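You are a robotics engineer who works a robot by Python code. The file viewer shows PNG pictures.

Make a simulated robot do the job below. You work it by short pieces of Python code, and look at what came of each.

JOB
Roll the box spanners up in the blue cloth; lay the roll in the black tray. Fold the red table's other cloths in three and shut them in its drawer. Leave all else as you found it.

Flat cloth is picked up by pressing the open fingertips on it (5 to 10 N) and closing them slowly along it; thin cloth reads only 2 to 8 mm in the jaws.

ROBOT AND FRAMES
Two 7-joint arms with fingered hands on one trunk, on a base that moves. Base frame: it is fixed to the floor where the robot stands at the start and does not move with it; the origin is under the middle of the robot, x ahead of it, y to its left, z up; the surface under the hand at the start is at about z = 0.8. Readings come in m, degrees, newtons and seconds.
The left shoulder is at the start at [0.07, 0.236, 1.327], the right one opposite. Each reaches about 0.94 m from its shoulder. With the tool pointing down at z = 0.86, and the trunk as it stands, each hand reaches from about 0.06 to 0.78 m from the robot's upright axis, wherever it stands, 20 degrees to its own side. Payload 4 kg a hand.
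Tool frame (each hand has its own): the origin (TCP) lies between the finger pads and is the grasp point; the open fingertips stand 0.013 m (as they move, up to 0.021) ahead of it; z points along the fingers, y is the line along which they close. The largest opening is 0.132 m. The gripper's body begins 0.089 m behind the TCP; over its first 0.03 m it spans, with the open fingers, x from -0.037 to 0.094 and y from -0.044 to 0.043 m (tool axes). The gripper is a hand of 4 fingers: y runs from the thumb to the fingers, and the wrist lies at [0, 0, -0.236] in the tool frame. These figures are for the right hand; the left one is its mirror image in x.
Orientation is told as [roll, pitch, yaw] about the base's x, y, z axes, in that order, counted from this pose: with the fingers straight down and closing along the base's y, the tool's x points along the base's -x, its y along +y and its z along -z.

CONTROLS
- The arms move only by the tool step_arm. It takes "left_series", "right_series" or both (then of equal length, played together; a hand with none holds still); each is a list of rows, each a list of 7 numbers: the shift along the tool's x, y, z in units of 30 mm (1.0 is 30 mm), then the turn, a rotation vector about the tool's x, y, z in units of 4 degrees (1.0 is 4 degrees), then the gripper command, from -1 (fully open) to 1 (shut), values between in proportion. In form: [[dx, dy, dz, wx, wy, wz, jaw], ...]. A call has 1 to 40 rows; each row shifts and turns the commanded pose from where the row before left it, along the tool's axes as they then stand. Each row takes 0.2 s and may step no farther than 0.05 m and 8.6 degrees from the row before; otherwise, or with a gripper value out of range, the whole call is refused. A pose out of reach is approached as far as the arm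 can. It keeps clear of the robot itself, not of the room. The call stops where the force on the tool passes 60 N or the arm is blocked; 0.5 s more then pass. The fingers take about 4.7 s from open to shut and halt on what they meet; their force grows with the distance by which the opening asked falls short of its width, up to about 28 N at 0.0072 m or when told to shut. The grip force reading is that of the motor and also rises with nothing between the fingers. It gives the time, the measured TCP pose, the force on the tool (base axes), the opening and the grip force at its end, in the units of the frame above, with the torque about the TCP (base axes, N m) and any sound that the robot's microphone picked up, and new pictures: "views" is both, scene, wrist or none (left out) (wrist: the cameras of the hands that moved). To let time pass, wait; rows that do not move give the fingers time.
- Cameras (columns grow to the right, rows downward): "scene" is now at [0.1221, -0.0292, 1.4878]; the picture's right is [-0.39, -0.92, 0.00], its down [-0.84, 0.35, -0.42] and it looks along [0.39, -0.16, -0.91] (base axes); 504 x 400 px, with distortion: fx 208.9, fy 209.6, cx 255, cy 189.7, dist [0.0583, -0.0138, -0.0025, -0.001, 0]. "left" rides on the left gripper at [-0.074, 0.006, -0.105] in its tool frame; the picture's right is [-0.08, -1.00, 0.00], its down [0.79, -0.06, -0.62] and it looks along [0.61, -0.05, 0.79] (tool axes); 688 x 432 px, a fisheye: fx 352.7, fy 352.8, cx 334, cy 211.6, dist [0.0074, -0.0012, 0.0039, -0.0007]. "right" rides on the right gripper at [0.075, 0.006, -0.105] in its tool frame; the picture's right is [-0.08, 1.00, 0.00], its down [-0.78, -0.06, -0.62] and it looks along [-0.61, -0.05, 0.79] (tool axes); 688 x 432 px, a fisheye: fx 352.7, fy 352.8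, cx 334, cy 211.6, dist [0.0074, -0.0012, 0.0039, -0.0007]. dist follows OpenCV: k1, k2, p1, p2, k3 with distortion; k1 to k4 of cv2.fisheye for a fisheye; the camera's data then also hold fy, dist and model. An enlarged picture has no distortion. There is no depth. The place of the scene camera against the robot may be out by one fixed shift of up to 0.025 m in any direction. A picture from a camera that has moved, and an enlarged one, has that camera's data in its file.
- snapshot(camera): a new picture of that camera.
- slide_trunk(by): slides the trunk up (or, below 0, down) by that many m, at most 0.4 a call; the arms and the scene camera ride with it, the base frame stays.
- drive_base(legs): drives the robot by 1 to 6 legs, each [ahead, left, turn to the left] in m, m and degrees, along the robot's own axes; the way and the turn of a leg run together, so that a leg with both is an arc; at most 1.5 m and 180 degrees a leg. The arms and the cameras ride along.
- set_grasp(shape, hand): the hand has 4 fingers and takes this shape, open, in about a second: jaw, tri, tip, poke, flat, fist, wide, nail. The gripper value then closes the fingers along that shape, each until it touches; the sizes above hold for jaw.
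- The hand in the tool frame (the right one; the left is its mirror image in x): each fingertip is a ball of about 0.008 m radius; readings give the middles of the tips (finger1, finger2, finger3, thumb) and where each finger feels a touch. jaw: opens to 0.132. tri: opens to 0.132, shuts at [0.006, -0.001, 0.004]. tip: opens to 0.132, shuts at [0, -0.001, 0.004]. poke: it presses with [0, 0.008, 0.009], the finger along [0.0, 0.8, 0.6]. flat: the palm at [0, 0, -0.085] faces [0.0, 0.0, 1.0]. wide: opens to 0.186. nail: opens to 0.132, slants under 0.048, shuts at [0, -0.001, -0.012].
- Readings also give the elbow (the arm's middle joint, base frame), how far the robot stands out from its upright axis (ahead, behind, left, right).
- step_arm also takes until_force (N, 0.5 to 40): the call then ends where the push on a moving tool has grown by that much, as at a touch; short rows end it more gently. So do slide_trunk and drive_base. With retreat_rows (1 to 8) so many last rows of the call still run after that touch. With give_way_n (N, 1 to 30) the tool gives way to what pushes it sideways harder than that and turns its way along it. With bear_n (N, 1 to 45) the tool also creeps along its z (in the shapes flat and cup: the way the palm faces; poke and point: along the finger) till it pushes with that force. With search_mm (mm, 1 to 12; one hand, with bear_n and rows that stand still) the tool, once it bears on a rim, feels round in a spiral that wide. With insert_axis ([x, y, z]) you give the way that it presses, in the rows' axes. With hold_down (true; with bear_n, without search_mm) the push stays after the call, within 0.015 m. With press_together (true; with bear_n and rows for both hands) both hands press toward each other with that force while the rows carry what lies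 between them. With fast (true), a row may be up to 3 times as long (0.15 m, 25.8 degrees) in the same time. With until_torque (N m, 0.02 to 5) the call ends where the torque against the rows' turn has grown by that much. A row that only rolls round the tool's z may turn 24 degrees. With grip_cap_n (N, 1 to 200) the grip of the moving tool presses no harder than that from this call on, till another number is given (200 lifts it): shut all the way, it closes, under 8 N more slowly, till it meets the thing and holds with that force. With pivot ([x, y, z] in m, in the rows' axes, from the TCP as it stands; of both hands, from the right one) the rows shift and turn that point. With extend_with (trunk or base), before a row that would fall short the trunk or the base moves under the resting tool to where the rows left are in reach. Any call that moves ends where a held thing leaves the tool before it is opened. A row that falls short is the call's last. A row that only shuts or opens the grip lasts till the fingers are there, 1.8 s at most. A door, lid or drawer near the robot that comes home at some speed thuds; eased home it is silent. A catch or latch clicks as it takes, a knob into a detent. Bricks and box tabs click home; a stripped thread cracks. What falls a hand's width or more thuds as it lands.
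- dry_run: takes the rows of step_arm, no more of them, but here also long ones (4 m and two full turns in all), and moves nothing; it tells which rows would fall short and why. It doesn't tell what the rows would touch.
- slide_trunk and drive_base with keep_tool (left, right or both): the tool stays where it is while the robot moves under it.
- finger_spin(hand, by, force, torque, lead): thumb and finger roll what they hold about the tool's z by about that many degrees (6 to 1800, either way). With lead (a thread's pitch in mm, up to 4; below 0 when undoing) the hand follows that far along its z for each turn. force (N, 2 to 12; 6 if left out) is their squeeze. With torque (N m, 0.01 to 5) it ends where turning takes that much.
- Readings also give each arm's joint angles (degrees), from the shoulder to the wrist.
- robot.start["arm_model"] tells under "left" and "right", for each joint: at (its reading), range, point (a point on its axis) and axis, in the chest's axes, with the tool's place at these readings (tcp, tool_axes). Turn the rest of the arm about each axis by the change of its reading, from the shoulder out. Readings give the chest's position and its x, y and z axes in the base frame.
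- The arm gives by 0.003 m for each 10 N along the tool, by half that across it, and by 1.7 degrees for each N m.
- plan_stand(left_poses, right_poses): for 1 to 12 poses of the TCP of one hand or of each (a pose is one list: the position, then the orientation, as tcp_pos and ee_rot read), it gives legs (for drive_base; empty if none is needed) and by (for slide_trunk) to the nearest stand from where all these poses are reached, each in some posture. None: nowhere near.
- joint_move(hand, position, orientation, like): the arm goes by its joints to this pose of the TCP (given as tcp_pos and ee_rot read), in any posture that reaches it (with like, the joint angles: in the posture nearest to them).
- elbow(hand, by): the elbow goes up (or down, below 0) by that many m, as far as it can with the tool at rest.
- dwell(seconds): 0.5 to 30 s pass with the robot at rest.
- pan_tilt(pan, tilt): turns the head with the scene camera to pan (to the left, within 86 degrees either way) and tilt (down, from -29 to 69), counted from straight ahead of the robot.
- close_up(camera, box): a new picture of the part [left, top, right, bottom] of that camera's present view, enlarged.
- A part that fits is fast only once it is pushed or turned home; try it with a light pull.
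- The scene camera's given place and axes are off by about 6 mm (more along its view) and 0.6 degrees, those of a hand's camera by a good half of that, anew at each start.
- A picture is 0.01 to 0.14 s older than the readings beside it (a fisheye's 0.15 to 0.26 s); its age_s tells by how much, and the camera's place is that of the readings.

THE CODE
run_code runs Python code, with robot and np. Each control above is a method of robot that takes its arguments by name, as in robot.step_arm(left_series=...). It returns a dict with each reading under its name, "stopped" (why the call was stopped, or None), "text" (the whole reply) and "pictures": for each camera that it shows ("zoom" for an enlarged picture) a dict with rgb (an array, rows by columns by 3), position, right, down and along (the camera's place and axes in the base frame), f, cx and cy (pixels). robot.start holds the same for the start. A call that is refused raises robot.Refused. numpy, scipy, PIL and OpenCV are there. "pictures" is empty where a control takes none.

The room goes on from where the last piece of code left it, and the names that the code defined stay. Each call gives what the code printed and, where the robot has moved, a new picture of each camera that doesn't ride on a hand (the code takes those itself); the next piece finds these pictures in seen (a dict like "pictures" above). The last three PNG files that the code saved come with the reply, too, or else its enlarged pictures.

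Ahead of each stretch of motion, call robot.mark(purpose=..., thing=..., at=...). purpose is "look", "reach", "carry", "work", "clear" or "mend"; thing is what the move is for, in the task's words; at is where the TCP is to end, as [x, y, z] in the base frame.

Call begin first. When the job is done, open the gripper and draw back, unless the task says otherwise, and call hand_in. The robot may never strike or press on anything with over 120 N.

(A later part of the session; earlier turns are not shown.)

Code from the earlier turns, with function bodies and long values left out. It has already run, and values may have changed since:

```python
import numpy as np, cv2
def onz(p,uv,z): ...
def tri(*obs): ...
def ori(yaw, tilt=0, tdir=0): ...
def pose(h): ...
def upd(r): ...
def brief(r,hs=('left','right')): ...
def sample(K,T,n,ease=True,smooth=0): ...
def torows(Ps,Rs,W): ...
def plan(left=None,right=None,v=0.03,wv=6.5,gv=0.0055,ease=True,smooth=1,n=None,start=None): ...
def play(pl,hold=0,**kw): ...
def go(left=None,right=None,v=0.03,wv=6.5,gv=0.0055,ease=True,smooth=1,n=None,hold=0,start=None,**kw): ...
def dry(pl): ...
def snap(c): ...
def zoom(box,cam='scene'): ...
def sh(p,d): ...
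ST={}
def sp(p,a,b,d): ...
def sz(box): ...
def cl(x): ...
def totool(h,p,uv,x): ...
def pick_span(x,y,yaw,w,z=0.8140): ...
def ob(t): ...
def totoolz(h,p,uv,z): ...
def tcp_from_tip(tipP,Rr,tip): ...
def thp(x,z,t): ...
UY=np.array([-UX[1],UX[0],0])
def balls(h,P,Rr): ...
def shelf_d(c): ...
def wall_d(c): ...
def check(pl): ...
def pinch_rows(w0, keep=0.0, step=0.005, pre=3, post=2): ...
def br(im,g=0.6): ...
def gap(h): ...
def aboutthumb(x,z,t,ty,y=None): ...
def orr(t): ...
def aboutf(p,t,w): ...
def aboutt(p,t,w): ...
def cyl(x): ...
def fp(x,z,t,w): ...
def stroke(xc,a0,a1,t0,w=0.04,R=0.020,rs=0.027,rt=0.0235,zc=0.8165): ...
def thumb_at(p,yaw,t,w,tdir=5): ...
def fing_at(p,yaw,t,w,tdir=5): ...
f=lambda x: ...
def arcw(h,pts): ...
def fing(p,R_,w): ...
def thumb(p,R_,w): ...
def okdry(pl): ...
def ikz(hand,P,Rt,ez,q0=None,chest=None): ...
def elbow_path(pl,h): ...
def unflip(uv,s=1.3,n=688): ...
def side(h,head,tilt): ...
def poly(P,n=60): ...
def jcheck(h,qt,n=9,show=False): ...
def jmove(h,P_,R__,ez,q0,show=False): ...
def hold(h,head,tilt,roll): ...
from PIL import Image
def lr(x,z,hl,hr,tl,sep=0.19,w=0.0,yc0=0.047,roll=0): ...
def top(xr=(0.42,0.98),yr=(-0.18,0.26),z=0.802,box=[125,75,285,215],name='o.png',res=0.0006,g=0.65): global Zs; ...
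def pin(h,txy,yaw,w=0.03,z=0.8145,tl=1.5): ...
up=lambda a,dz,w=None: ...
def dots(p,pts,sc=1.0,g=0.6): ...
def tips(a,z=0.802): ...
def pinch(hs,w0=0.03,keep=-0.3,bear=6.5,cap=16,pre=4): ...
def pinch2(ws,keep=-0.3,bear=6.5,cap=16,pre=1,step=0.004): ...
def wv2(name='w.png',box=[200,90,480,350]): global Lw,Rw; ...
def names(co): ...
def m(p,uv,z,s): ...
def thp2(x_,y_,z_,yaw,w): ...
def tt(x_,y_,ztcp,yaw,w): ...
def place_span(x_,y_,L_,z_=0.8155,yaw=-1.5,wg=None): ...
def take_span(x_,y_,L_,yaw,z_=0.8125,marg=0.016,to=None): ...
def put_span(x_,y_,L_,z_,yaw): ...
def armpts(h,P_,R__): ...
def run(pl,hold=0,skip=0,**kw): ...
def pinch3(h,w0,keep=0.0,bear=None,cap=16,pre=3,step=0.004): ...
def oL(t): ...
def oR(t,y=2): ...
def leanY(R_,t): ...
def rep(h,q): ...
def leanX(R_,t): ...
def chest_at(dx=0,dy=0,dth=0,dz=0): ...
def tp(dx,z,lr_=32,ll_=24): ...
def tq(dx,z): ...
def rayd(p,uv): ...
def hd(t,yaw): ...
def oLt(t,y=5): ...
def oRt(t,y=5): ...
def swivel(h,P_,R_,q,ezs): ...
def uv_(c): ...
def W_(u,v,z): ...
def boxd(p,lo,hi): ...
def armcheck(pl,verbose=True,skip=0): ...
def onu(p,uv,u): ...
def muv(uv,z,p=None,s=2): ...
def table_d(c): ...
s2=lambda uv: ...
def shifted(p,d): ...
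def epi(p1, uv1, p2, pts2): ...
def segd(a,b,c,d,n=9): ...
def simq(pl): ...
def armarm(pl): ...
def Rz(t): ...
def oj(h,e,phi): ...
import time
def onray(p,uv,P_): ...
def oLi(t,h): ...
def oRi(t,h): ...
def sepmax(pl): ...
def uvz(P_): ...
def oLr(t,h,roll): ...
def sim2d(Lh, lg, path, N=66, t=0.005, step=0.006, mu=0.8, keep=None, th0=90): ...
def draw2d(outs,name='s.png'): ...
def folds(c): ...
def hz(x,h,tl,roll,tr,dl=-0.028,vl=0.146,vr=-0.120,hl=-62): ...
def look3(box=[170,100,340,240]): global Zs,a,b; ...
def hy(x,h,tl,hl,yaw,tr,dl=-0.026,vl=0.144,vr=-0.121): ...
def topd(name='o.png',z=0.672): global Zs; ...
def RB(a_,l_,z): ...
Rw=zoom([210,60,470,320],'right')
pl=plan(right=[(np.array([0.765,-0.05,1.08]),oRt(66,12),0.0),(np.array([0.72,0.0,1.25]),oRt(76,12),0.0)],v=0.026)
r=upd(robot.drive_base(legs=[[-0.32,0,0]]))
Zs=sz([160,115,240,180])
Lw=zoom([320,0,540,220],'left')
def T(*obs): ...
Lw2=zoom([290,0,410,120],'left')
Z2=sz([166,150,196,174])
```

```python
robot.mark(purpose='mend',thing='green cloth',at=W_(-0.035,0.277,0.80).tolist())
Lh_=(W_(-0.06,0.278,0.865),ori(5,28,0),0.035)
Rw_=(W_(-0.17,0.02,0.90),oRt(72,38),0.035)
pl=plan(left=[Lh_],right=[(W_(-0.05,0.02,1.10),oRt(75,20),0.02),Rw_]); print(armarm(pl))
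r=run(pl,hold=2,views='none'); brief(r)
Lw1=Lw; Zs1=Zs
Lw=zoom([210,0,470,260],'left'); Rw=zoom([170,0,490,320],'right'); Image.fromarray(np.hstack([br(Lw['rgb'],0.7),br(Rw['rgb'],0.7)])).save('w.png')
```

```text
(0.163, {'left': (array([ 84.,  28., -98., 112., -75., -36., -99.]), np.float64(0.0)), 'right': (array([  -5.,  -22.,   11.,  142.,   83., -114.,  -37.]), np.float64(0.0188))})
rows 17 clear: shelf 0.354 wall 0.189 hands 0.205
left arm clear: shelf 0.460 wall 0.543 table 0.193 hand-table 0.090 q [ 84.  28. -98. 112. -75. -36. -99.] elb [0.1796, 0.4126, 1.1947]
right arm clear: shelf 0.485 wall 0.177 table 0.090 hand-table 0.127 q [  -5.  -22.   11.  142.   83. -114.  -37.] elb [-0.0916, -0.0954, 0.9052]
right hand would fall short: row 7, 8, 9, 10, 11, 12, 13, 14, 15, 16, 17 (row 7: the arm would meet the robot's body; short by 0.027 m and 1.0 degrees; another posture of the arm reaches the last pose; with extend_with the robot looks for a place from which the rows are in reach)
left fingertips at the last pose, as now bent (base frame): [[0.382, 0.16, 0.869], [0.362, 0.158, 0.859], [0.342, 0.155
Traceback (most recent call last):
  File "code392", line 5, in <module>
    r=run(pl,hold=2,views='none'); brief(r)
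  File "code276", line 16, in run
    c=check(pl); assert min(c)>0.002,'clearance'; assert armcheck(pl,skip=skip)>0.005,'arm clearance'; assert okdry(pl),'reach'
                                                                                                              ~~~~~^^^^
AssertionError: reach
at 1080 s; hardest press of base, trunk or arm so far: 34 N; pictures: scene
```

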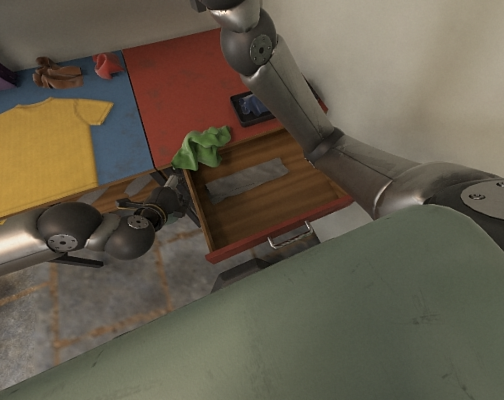

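```python
r=upd(robot.drive_base(legs=[[-0.08,0,0]])); brief(r); print(ST['robot x, y, heading'])
Rw_=(W_(-0.13,0.03,0.90),oRt(70,25),0.035)
pl=plan(left=[Lh_],right=[Rw_]); print(armarm(pl))
r=run(pl,hold=2,views='none'); brief(r)
Lw1=Lw; Zs1=Zs
Lw=zoom([210,0,470,260],'left'); Rw=zoom([120,0,440,320],'right'); Image.fromarray(np.hstack([br(Lw['rgb'],0.7),br(Rw['rgb'],0.7)])).save('w.png')
```

```text
t 1081.7 stopped: None
left p [0.1801, 0.1009, 0.8685] rot [-44.5, -6.8, 62.9] F [-1.2, -1.1, -1.5] w 0.0281 gf 0.1 elb [0.0079, 0.4928, 1.116] q [64.8, 46.5, -96.3, 138.1, -41.8, -66.0, -69.3]
right p [0.4102, -0.0302, 1.2494] rot [0.7, 76.1, -167.4] F [1.0, 0.4, -0.5] w 0.0 gf 0.2 elb [0.109, -0.266, 1.011] q [45.8, 13.2, -31.1, 125.1, 14.9, -89.2, 106.4]
  | hardest press of base, trunk or arm so far: 34 N
  | stops so far: 2
[-0.2549, -0.001, 5.3]
(0.169, {'left': (array([  85.,   25.,  -98.,   96.,  -67.,  -30., -114.]), np.float64(0.0)), 'right': (array([-15.,  -5.,  14., 126., -41., -38., 103.]), np.float64(0.0001))})
rows 15 clear: shelf 0.405 wall 0.245 hands 0.169
left arm clear: shelf 0.470 wall 0.549 table 0.187 hand-table 0.090 q [  86.   25.  -99.   96.  -67.  -30. -114.] elb [0.1087, 0.3933, 1.2006]
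right arm clear: shelf 0.558 wall 0.174 table 0.122 hand-table 0.145 q [-16.   3.   8. 127. -34. -36. 107.] elb [-0.2218, -0.2533, 0.8889]
t 1086.0 stopped: None
left p [0.3605, 0.1345, 0.8649] rot [-2.7, -27.8, 5.7] F [-1.2, 0.0, -1.4] w 0.0328 gf 0.1 elb [0.1069, 0.3951, 1.1962] q [84.4, 25.8, -96.7, 96.8, -68.3, -31.3, -114.0]
right p [0.3141, -0.1197, 0.9003] rot [-0.6, 70.1, -155.7] F [0.3, 0.1, -0.4] w 0.0342 gf 0.1 elb [-0.223, -0.218, 0.8881] q [-15.4, -3.8, 12.7, 126.9, -39.4, -37.1, 104.1]
  | left_mean force: [-1.17, -0.03, -1.5]
  | right_mean force: [0.28, 0.32, -0.54]
  | left joints allow a turn about the tool's z of: [80.0, -290.0]
  | right joints allow a turn about the tool's z of: [30.0, -300.0]
  | hardest press of base, trunk or arm so far: 34 N
  | stops so far: 2
at 1086 s; hardest press of base, trunk or arm so far: 34 N; pictures: scene, w.png
```

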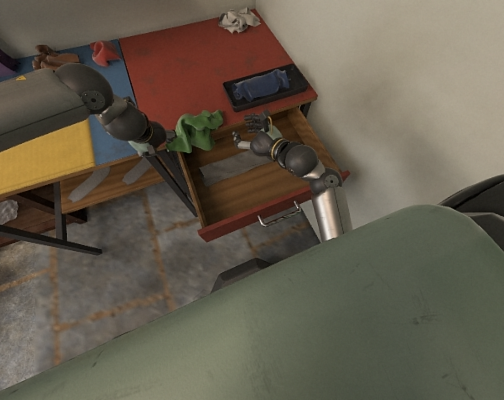

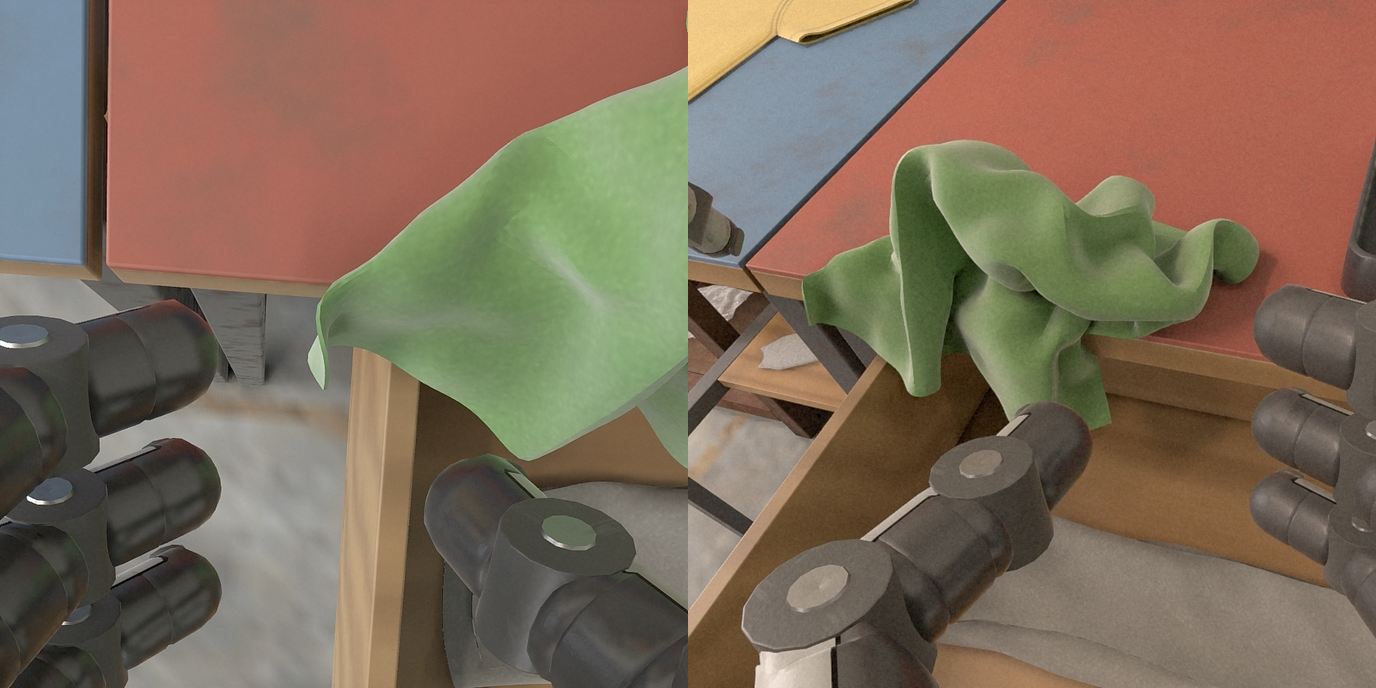

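```python
print('tip',T((Lw,(324,389)),(Rw,(811-688,323))),T((Lw,(324,389)),(Lw1,(93,40))))
print('curl top',T((Lw,(319,305)),(Rw,(804-688,277))),T((Lw,(319,305)),(Zs1,s2((146,585)))))
print('front edge',T((Lw,(345,347)),(Rw,(830-688,323))))
print('fold1',T((Lw,(528,459)),(Rw,(915-688,396))))
print('side',T((Lw,(527,133)),(Lw1,(331,57))))
print('R corner',T((Rw,(1110-688,424)),(Zs1,s2((772,533)))))
print('table edge',uvz(onz(Lw,(250,278),0.797)))
Lz=zoom([290,80,380,170],'left'); Rz_=zoom([140,90,230,180],'right'); Image.fromarray(np.hstack([br(Lz['rgb'],0.7),br(Rz_['rgb'],0.6)])).save('w.png')
```

```text
tip (array([-0.032,  0.273,  0.79 ]), 0.0005) (array([-0.033,  0.272,  0.784]), 0.0008)
curl top (array([-0.015,  0.277,  0.807]), 0.0004) (array([-0.015,  0.278,  0.801]), 0.0023)
front edge (array([-0.023,  0.269,  0.784]), 0.0017)
fold1 (array([-0.048,  0.21 ,  0.765]), 0.0005)
side (array([0.025, 0.231, 0.806]), 0.0)
R corner (array([-0.016,  0.113,  0.729]), 0.0009)
table edge [-0.008  0.293  0.797]
at 1086 s; hardest press of base, trunk or arm so far: 34 N; pictures: w.png
```

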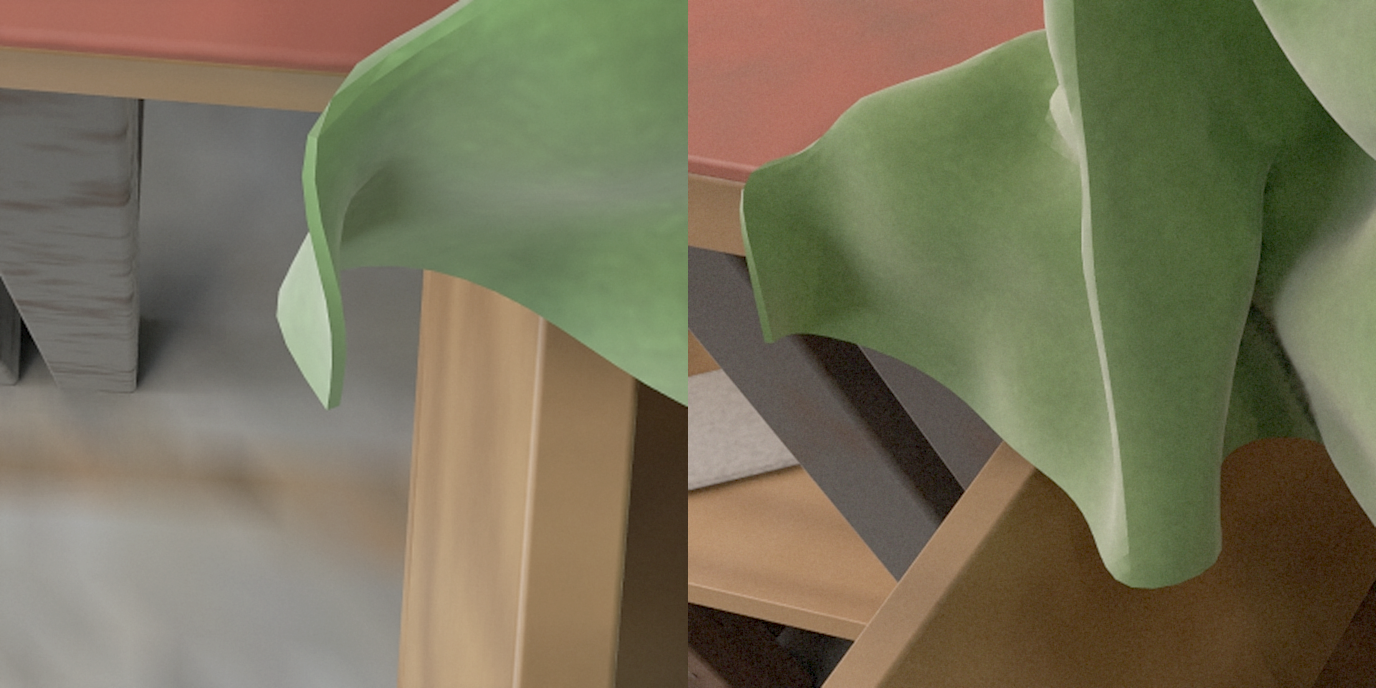

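```python
Lw=zoom([330,0,630,300],'left'); Image.fromarray(br(Lw['rgb'],0.7)).save('w.png')
```

```text
at 1086 s; hardest press of base, trunk or arm so far: 34 N; pictures: w.png
```

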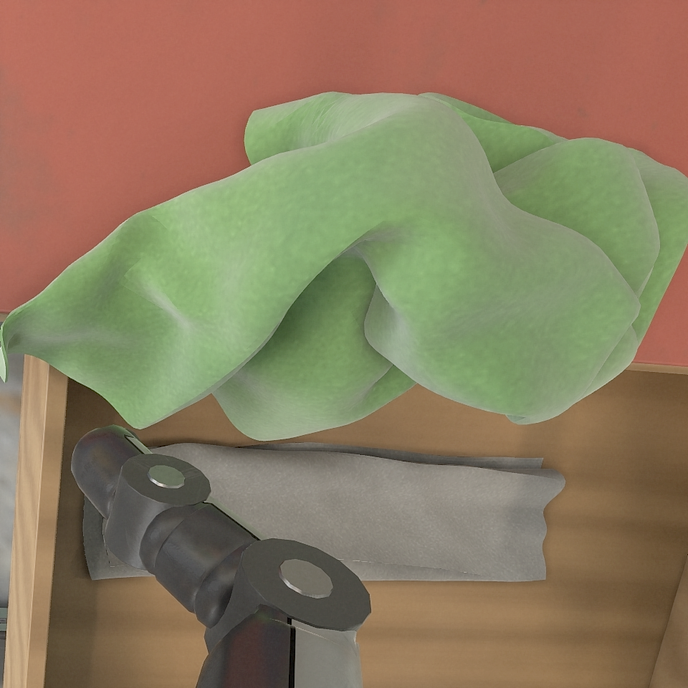

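```python
crest=[(912-688,392),(903-688,340),(895-688,260),(892-688,200),(900-688,160),(920-688,147)]
for uv in [(175,410),(215,390),(270,335),(320,275)]:
    P_,e,u_=epi(Lw,uv,Rw,crest); print(uvz(np.array(P_)),e,u_)
cs=[s2(q_) for q_ in [(450,670),(425,540),(400,440),(365,350),(358,295)]]
for uv in crest[1:4]:
    P_,e,u_=epi(Rw,uv,Zs1,cs); print('s',uvz(np.array(P_)),e,u_)
print('bump',T((Lw,(190,322)),(Zs1,s2((370,490)))))
```

```text
[-0.04   0.206  0.794] 0.0002 [217. 350.]
[-0.033  0.201  0.815] 0.0003 [212. 312.]
[-0.018  0.2    0.842] 0.0002 [206. 245.]
[-0.005  0.198  0.859] 0.0002 [206. 192.]
s [-0.036  0.208  0.796] 0.0004 [215. 283.]
s [-0.019  0.203  0.834] 0.0001 [198. 216.]
s [-0.005  0.201  0.855] 0.0 [182. 168.]
bump (array([-0.012,  0.213,  0.808]), 0.0038)
at 1086 s; hardest press of base, trunk or arm so far: 34 N; pictures: none, as the robot has not moved
```

```python
Rg=oLt(60,2); G=W_(-0.019,0.199,0.811)
robot.mark(purpose='mend',thing='green cloth',at=G.tolist())
pl=plan(left=[(G-Rg[:,2]*0.04,Rg,0.034),(G,Rg,0.034)],v=0.016); print(armarm(pl))
r=run(pl,hold=1,views='none'); brief(r,('left',))
Lw=zoom([210,40,470,300],'left'); Rw=zoom([120,0,440,320],'right'); Image.fromarray(np.hstack([br(Lw['rgb'],0.7),br(Rw['rgb'],0.7)])).save('w.png')
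```

```text
(0.112, {'left': (array([  84.,    8., -126.,   89.,  -28.,  -63., -118.]), np.float64(0.0)), 'right': (array([-15.,  -4.,  13., 127., -39., -37., 104.]), 0)})
rows 10 clear: shelf 0.405 wall 0.489 hands 0.113
left arm clear: shelf 0.469 wall 0.487 table 0.105 hand-table 0.021 q [  84.    8. -127.   89.  -29.  -63. -117.] elb [0.1357, 0.2952, 1.1754]
t 1088.9 stopped: None
left p [0.4079, 0.0602, 0.8113] rot [0.0, -59.9, 2.0] F [-2.4, -1.4, -0.9] w 0.0324 gf 0.0 elb [0.1331, 0.304, 1.1698] q [82.9, 9.3, -125.3, 90.2, -27.6, -64.2, -120.1]
  | left joints allow a turn about the tool's z of: [90.0, -310.0]
  | hardest press of base, trunk or arm so far: 34 N
  | stops so far: 2
at 1089 s; hardest press of base, trunk or arm so far: 34 N; pictures: scene, w.png
```

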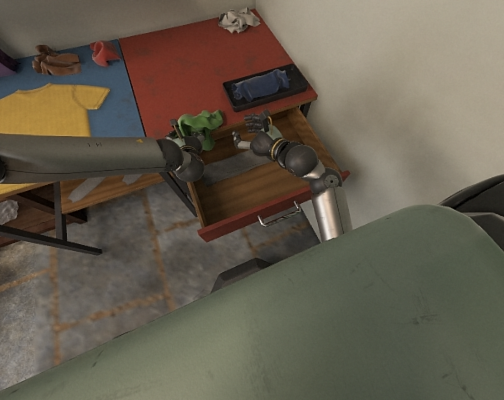

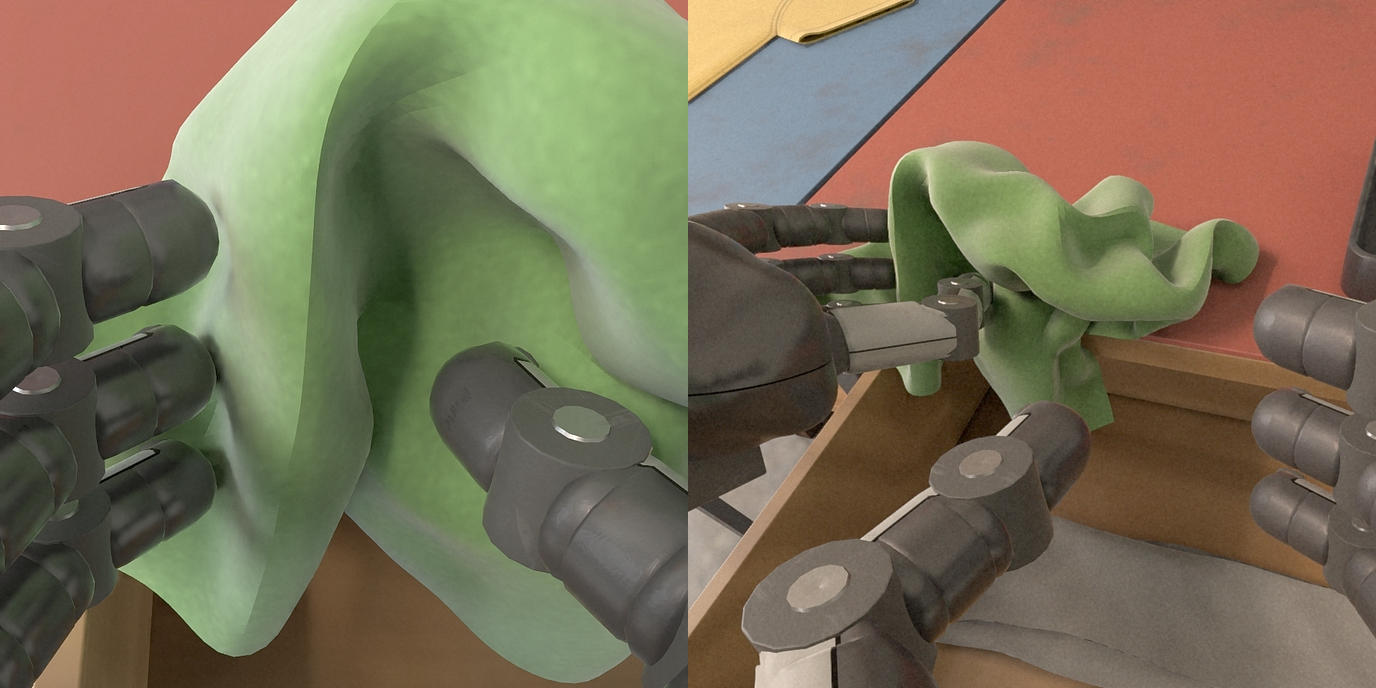

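```python
p,R_=pose('left')
r=run(plan(left=[(p+UY*0.002,R_,0.0)]),hold=1,views='none',grip_cap_n=18); brief(r,('left',)); print(gap('left'))
Lw=zoom([210,40,470,300],'left'); Image.fromarray(br(Lw['rgb'],0.7)).save('w2.png')
if gap('left')>0.0165:
    HL=(W_(-0.01,0.15,1.20),oLt(55,-15),0.0)
    robot.mark(purpose='carry',thing='green cloth',at=HL[0].tolist())
    pl=plan(left=[(W_(0.0,0.19,0.90),oLt(56,-3),0.0),HL],v=0.026); print(armarm(pl))
    r=run(pl,hold=5,views='none'); brief(r); print(gap('left'))
    look3([130,20,290,180])
```

```text
rows 9 clear: shelf 0.453 wall 0.489 hands 0.120
left arm clear: shelf 0.530 wall 0.488 table 0.105 hand-table 0.022 q [  83.    9. -126.   90.  -27.  -64. -120.] elb [0.1334, 0.3042, 1.1704]
t 1092.0 stopped: None
left p [0.4085, 0.0623, 0.8111] rot [0.0, -59.9, 2.0] F [-2.7, -1.2, -1.3] w 0.004 gf 17.9 elb [0.1331, 0.3051, 1.1711] q [83.1, 9.4, -125.6, 90.3, -27.3, -64.0, -120.1]
  | left joints allow a turn about the tool's z of: [90.0, -310.0]
  | hardest press of base, trunk or arm so far: 34 N
  | stops so far: 2
0.0173
(0.115, {'left': (array([ 116.,   18.,  -93.,   98.,  -64.,  -23., -121.]), np.float64(0.0)), 'right': (array([-15.,  -4.,  13., 127., -39., -37., 104.]), 0)})
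rows 18 clear: shelf 0.376 wall 0.455 hands 0.118
left arm clear: shelf 0.480 wall 0.460 table 0.105 hand-table 0.021 q [ 116.   18.  -93.   98.  -64.  -23. -121.] elb [0.0924, 0.3499, 1.3784]
t 1097.0 stopped: None
left p [0.4206, 0.0115, 1.2005] rot [0.3, -55.2, -15.3] F [-2.2, -1.2, -1.6] w 0.0007 gf 18.0 elb [0.095, 0.3519, 1.3721] q [114.6, 18.7, -90.8, 99.3, -65.9, -24.4, -121.1]
right p [0.3142, -0.1199, 0.9004] rot [-0.6, 70.1, -155.7] F [0.2, 0.3, -0.6] w 0.0342 gf 0.0 elb [-0.223, -0.218, 0.8881] q [-15.3, -3.8, 12.7, 126.9, -39.4, -37.1, 104.1]
  | left_mean force: [-2.16, -1.24, -1.78]
  | right_mean force: [0.29, 0.3, -0.62]
  | left joints allow a turn about the tool's z of: [80.0, -300.0]
  | hardest press of base, trunk or arm so far: 34 N
  | stops so far: 2
0.0158
at 1097 s; hardest press of base, trunk or arm so far: 34 N; pictures: scene, w2.png, w.png, z.png
```

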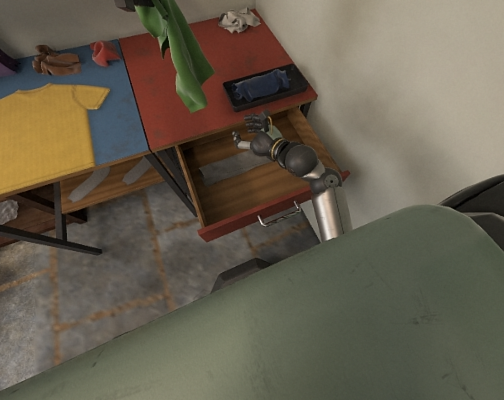

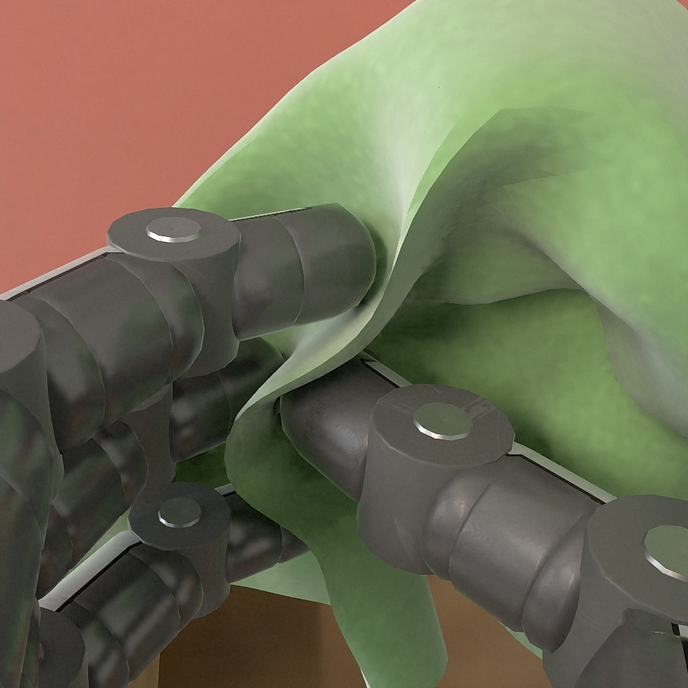

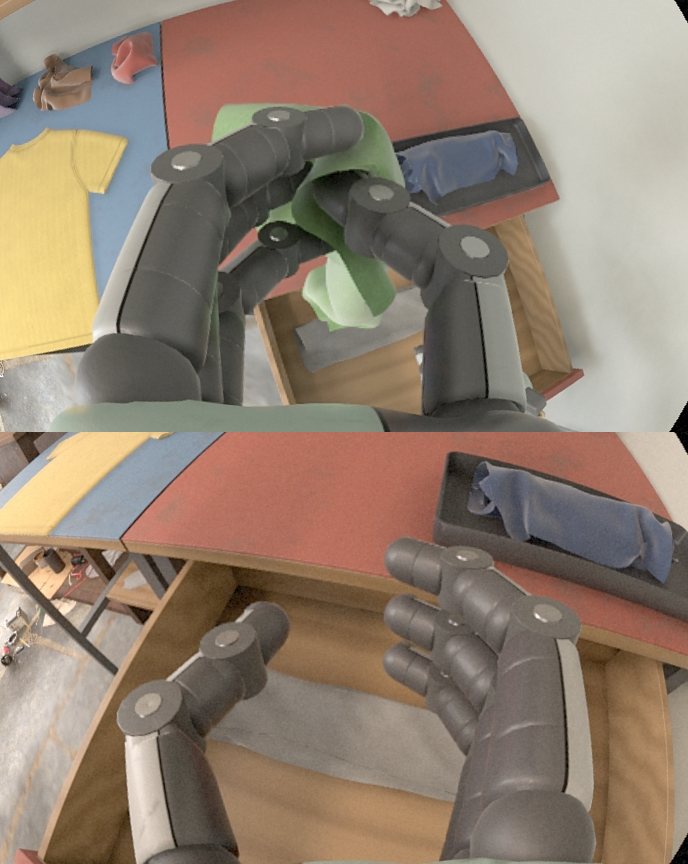

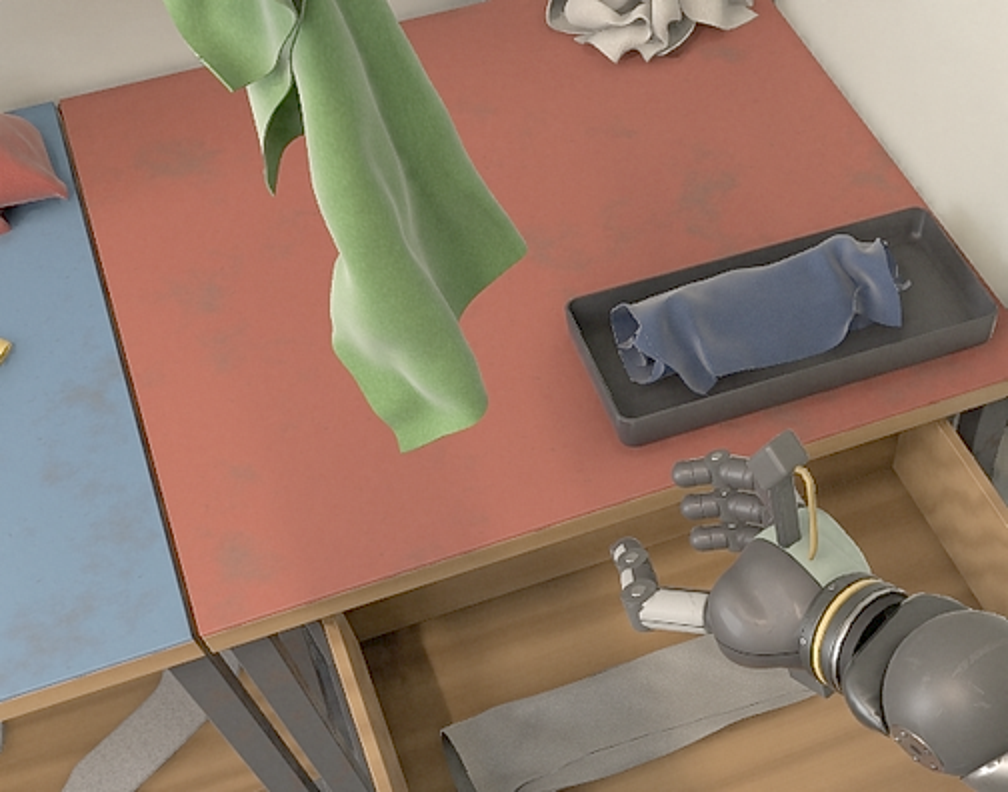

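```python
time.sleep(1.5)
Lw=zoom([270,210,430,370],'left'); Zs=sz([150,30,240,125]); Image.fromarray(br(Lw['rgb'],0.8)).save('w.png'); Image.fromarray(br(Zs['rgb'])).resize((1008,792)).save('z.png')
Rw=zoom([100,0,420,40],'right'); Image.fromarray(br(Rw['rgb'],0.8)).save('w2.png')
```

```text
at 1097 s; hardest press of base, trunk or arm so far: 34 N; pictures: w.png, z.png, w2.png
```

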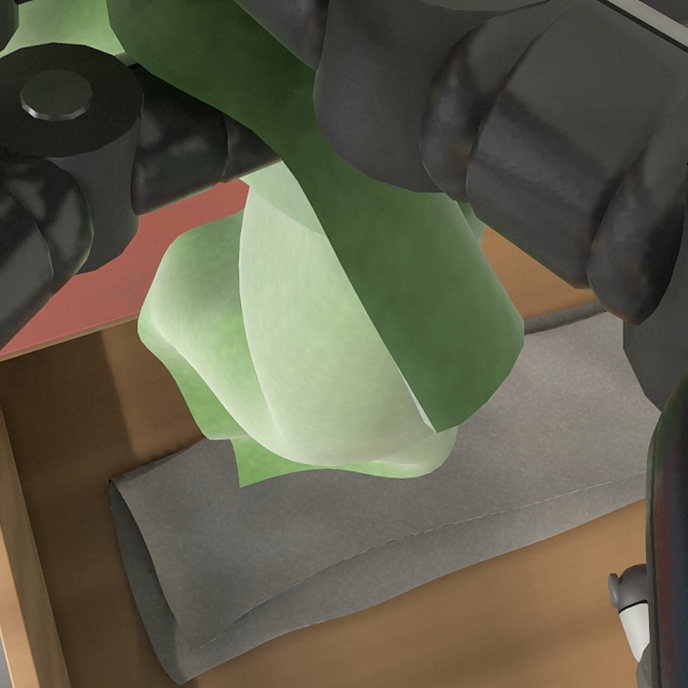

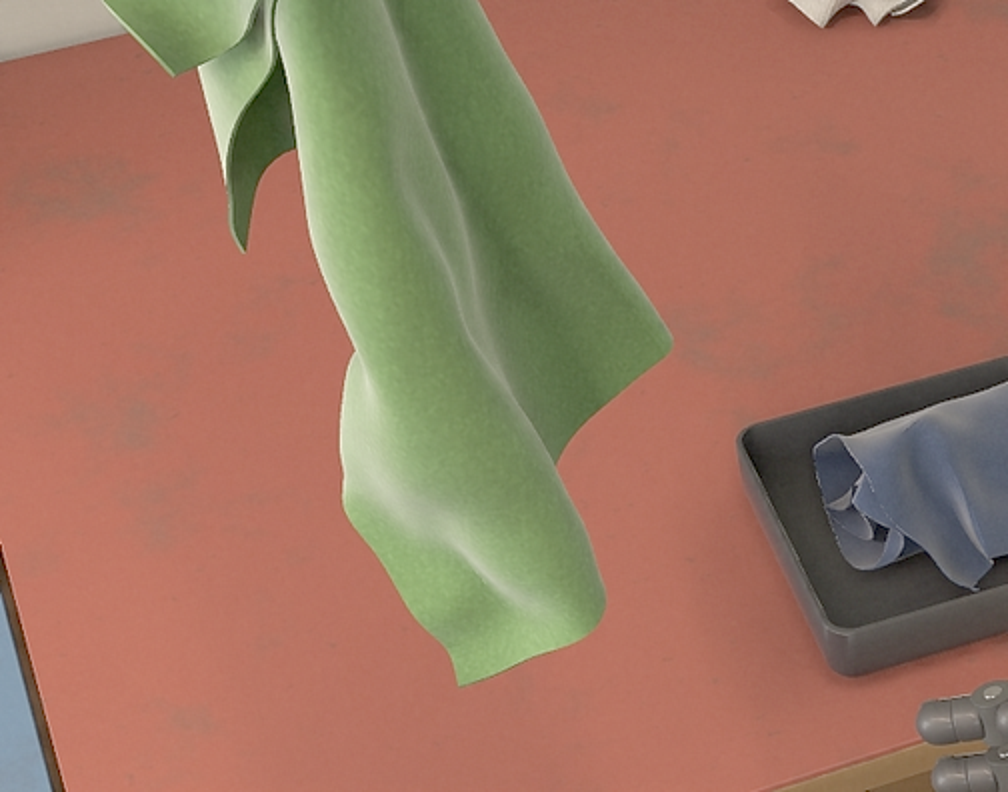

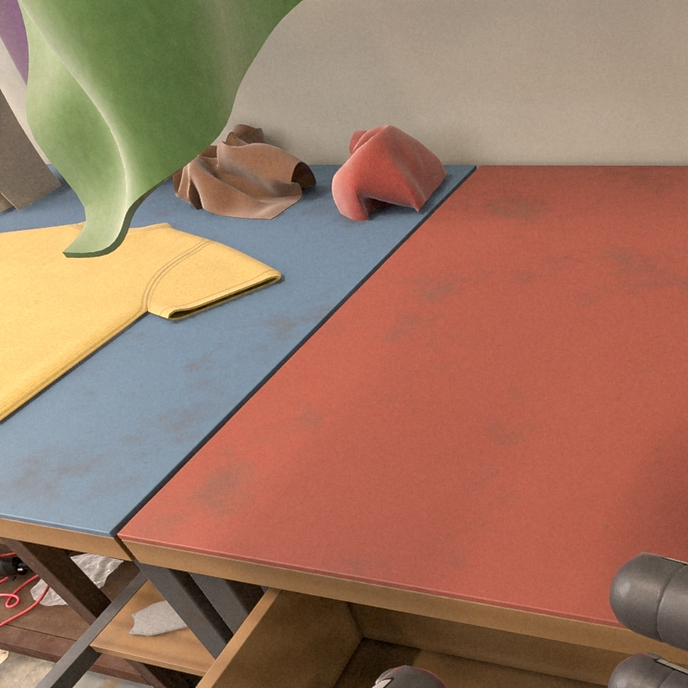

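```python
print('tip',T((Lw,(240,487)),(Zs,s2((459,686)))),T((Lw,(240,487)),(Rw,(63,254))),T((Rw,(63,254)),(Zs,s2((459,686)))))
rightedge=[(63,254),(100,253),(122,235),(130,208),(170,180),(220,135)]
for uv in [(520,663),(590,635)]:
    P_,e,u_=epi(Zs,s2(uv),Rw,rightedge); print('e1',uvz(np.array(P_)),e,u_)
leftedge=[(63,254),(85,222),(78,200),(45,160),(28,125)]
for uv in [(450,650),(405,605),(348,510)]:
    P_,e,u_=epi(Zs,s2(uv),Rw,leftedge); print('e2',uvz(np.array(P_)),e,u_)
print('fold',T((Lw,(440,470)),(Zs,s2((603,610)))))
```

```text
tip (array([-0.068,  0.162,  0.947]), 0.0021) (array([-0.068,  0.16 ,  0.959]), 0.0005) (array([-0.071,  0.163,  0.955]), 0.0045)
e1 [-0.082  0.144  0.963] 0.0007 [ 63. 254.]
e1 [-0.086  0.121  0.968] 0.0 [120. 237.]
e2 [-0.064  0.163  0.959] 0.0 [ 67. 248.]
e2 [-0.048  0.171  0.966] 0.0 [ 65. 184.]
e2 [-0.033  0.18   0.981] 0.0093 [ 28. 125.]
fold (array([-0.079,  0.113,  0.97 ]), 0.0006)
at 1097 s; hardest press of base, trunk or arm so far: 34 N; pictures: none, as the robot has not moved
```

```python
Cg=W_(-0.068,0.161,0.955)
def oRr(t,h,roll): return ori(h-180-roll,t,h)   # roll>0: camera to the right, thumb up
for t,h_,ro in [(90,15,50),(88,20,50),(95,15,45)]:
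    Rg=oRr(t,h_,ro); pre=Cg+np.array([0.004,-0.008,0.0])-Rg[:,2]*0.06
    pl=plan(right=[(pre,Rg,0.042),(pre+Rg[:,2]*0.07,Rg,0.042)]); print(armarm(pl),okdry(pl),np.round(Rg[:,1],2))
```

```text
(0.2, {'left': (array([ 115.,   19.,  -91.,   99.,  -66.,  -24., -121.]), 0), 'right': (array([-11., -22.,  -8., 111.,  -5., -14., 118.]), np.float64(0.0))}) True [ 0.17 -0.62 -0.77]
(0.199, {'left': (array([ 115.,   19.,  -91.,   99.,  -66.,  -24., -121.]), 0), 'right': (array([-10., -22.,  -4., 113., -14., -20., 121.]), np.float64(0.0))}) True [ 0.19 -0.61 -0.77]
(0.203, {'left': (array([ 115.,   19.,  -91.,   99.,  -66.,  -24., -121.]), 0), 'right': (array([-12., -22.,  -6., 108.,  -9.,  -7., 114.]), np.float64(0.0))}) True [ 0.24 -0.67 -0.7 ]
at 1097 s; hardest press of base, trunk or arm so far: 34 N; pictures: scene
```

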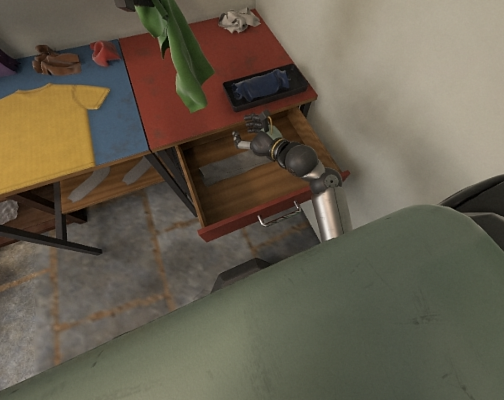

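```python
Rg=oRr(92,18,50); pre=Cg+np.array([0.004,-0.008,-0.004])-Rg[:,2]*0.06
robot.mark(purpose='reach',thing='green cloth',at=Cg.tolist())
r=run(plan(right=[(pre,Rg,0.042)],v=0.025),hold=2,views='none'); brief(r,('right',))
Rw1=Rw; Rw=zoom([210,0,470,260],'right'); Lw=zoom([270,210,430,370],'left'); Image.fromarray(np.hstack([br(Lw['rgb'],0.8),br(Rw['rgb'],0.7)])).save('w.png')
```

```text
rows 11 clear: shelf 0.525 wall 0.244 hands 0.229
right arm clear: shelf 0.651 wall 0.181 table 0.100 hand-table 0.123 q [-23. -22.  -5. 120. -17. -11. 121.] elb [-0.2705, -0.1055, 0.9238]
t 1100.2 stopped: None
right p [0.3098, -0.0088, 0.9491] rot [-92.5, 40.0, 106.5] F [1.2, -0.1, -2.0] w 0.04 gf 0.1 elb [-0.2601, -0.184, 0.899] q [-21.2, -7.3, -15.9, 120.8, -0.6, -10.1, 127.7]
  | left_mean force: [-1.94, -1.35, -1.61]
  | right_mean force: [1.3, -0.13, -2.13]
  | right joints allow a turn about the tool's z of: [0.0, -320.0]
  | hardest press of base, trunk or arm so far: 34 N
  | stops so far: 2
at 1100 s; hardest press of base, trunk or arm so far: 34 N; pictures: scene, w.png
```

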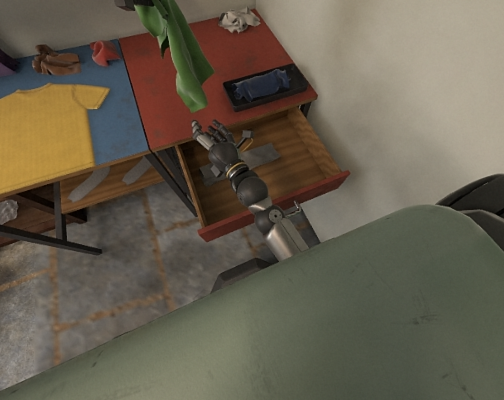

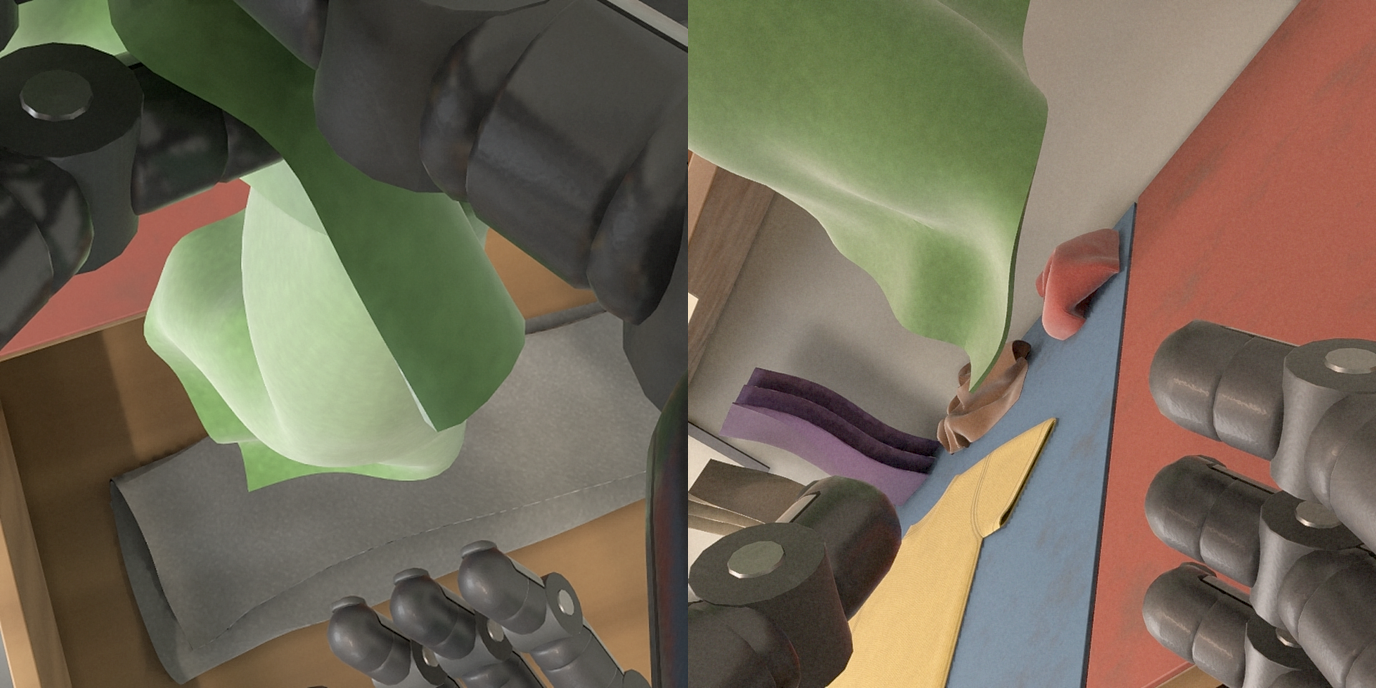

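```python
p,R_=pose('right'); tl_=lambda P_:np.round(R_.T@(np.array(P_)-p),3)
Cn,e=tri((Rw,(972-688,392)),(Lw,(248,490))); print(uvz(Cn),e,tl_(Cn))
e1=[(x-688,y) for x,y in [(972,392),(1003,345),(1012,270),(1030,170),(1048,105)]]
for uv in [(280,480),(310,472),(400,479),(445,468)]:
    P_,e,u_=epi(Lw,uv,Rw,e1); print('e1',uvz(np.array(P_)),e,u_,tl_(P_))
for u1,u2 in [((243,443),(966,350)),((215,440),(905,328)),((147,330),(835,245))]:
    P_,e=tri((Lw,u1),(Rw,(u2[0]-688,u2[1]))); print('e2',uvz(P_),round(e[0],4),tl_(P_))
e2=[(x-688,y) for x,y in [(972,392),(966,350),(905,328),(880,280),(835,245)]]
for uv in [(245,465),(243,443),(215,440)]:
    P_,e,u_=epi(Lw,uv,Rw,e2); print('e2',uvz(np.array(P_)),e,u_,tl_(P_))
```

```text
[-0.069  0.159  0.958] [0.0002594612234861716, 0.0002594612234861273] [-0.    -0.009  0.058]
e1 [-0.069  0.15   0.959] 0.0 [303. 364.] [ 0.007 -0.005  0.056]
e1 [-0.069  0.143  0.96 ] 0.0 [316. 338.] [ 0.013 -0.001  0.054]
e1 [-0.077  0.123  0.97 ] 0.0001 [327. 255.] [0.033 0.003 0.042]
e1 [-0.078  0.113  0.974] 0.0001 [338. 195.] [0.044 0.005 0.039]
e2 [-0.058  0.157  0.963] 0.0007 [ 0.006 -0.01   0.068]
e2 [-0.055  0.164  0.977] 0.0006 [ 0.01  -0.024  0.073]
e2 [-0.028  0.172  1.   ] 0.0014 [ 0.023 -0.043  0.103]
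e2 [-0.062  0.158  0.979] 0.0 [212. 318.] [ 0.015 -0.024  0.065]
e2 [-0.057  0.157  0.985] 0.0 [197. 290.] [ 0.02  -0.027  0.07 ]
e2 [-0.055  0.163  0.979] 0.0 [212. 318.] [ 0.012 -0.026  0.074]
at 1100 s; hardest press of base, trunk or arm so far: 34 N; pictures: none, as the robot has not moved
```

```python
G=p+R_@np.array([0.020,-0.008,0.060])
pl=plan(right=[(p+R_@np.array([0.008,-0.004,0.04]),R_,0.044),(G,R_,0.042)],v=0.014)
r=run(pl,hold=1,views='none'); brief(r,('right',))
Rw=zoom([210,0,470,260],'right'); Lw=zoom([270,210,430,370],'left'); Image.fromarray(np.hstack([br(Lw['rgb'],0.8),br(Rw['rgb'],0.7)])).save('w.png')
```

```text
rows 7 clear: shelf 0.461 wall 0.366 hands 0.190
right arm clear: shelf 0.588 wall 0.291 table 0.093 hand-table 0.123 q [-10.  -9. -14. 115.  -1. -15. 129.] elb [-0.1947, -0.1679, 0.8886]
t 1102.1 stopped: None
right p [0.3697, 0.0001, 0.9695] rot [-92.4, 40.1, 106.6] F [1.2, -0.1, -2.1] w 0.0421 gf 0.0 elb [-0.1941, -0.1771, 0.8881] q [-10.0, -7.6, -15.2, 115.1, 0.8, -15.1, 129.7]
  | right joints allow a turn about the tool's z of: [0.0, -330.0]
  | hardest press of base, trunk or arm so far: 34 N
  | stops so far: 2
at 1102 s; hardest press of base, trunk or arm so far: 34 N; pictures: scene, w.png
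```

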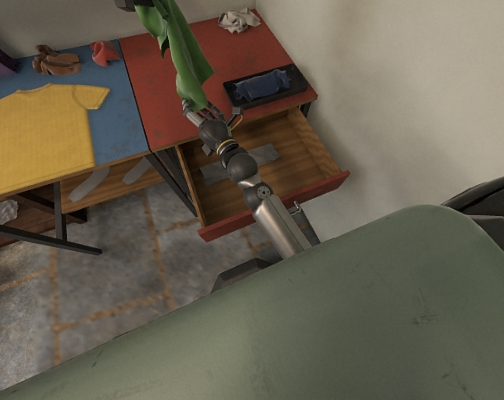

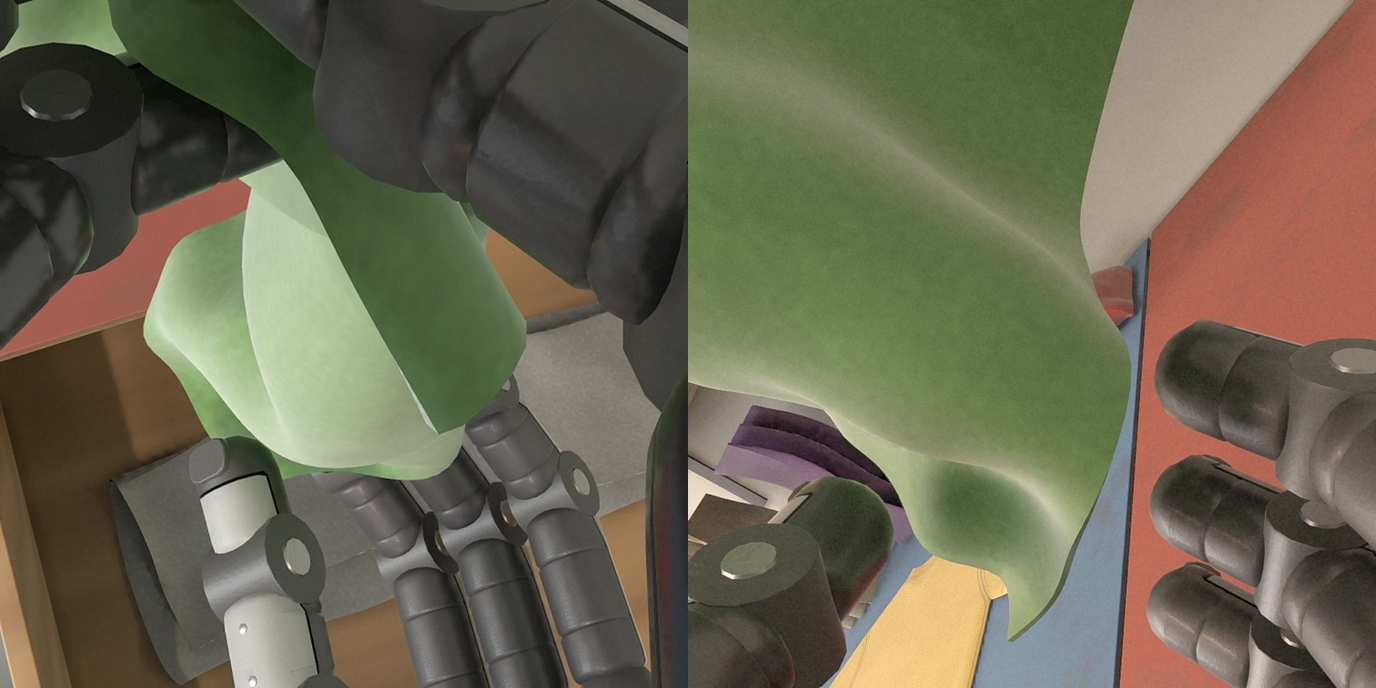

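```python
p,R_=pose('right')
r=run(plan(right=[(p+R_@np.array([0.0,0,0.002]),R_,0.0)]),hold=2,views='none',grip_cap_n=18); brief(r,('right',)); print(gap('right'))
Rw=zoom([210,40,470,300],'right'); Lw=zoom([270,210,430,370],'left'); Image.fromarray(np.hstack([br(Lw['rgb'],0.8),br(Rw['rgb'],0.7)])).save('w.png')
```

```text
rows 10 clear: shelf 0.459 wall 0.369 hands 0.190
right arm clear: shelf 0.586 wall 0.292 table 0.096 hand-table 0.148 q [ -9.  -8. -15. 114.   1. -15. 130.] elb [-0.1898, -0.1756, 0.8876]
t 1106.5 stopped: None
right p [0.3715, 0.0008, 0.9697] rot [-92.4, 40.1, 106.6] F [1.1, 0.0, -2.0] w 0.0022 gf 18.2 elb [-0.1918, -0.176, 0.8882] q [-9.7, -7.7, -15.1, 114.8, 0.8, -15.2, 129.7]
  | left_mean force: [-1.98, -1.43, -1.53]
  | right_mean force: [1.08, 0.03, -1.93]
  | right joints allow a turn about the tool's z of: [0.0, -330.0]
  | hardest press of base, trunk or arm so far: 34 N
  | stops so far: 2
0.0167
at 1107 s; hardest press of base, trunk or arm so far: 34 N; pictures: scene, w.png
```

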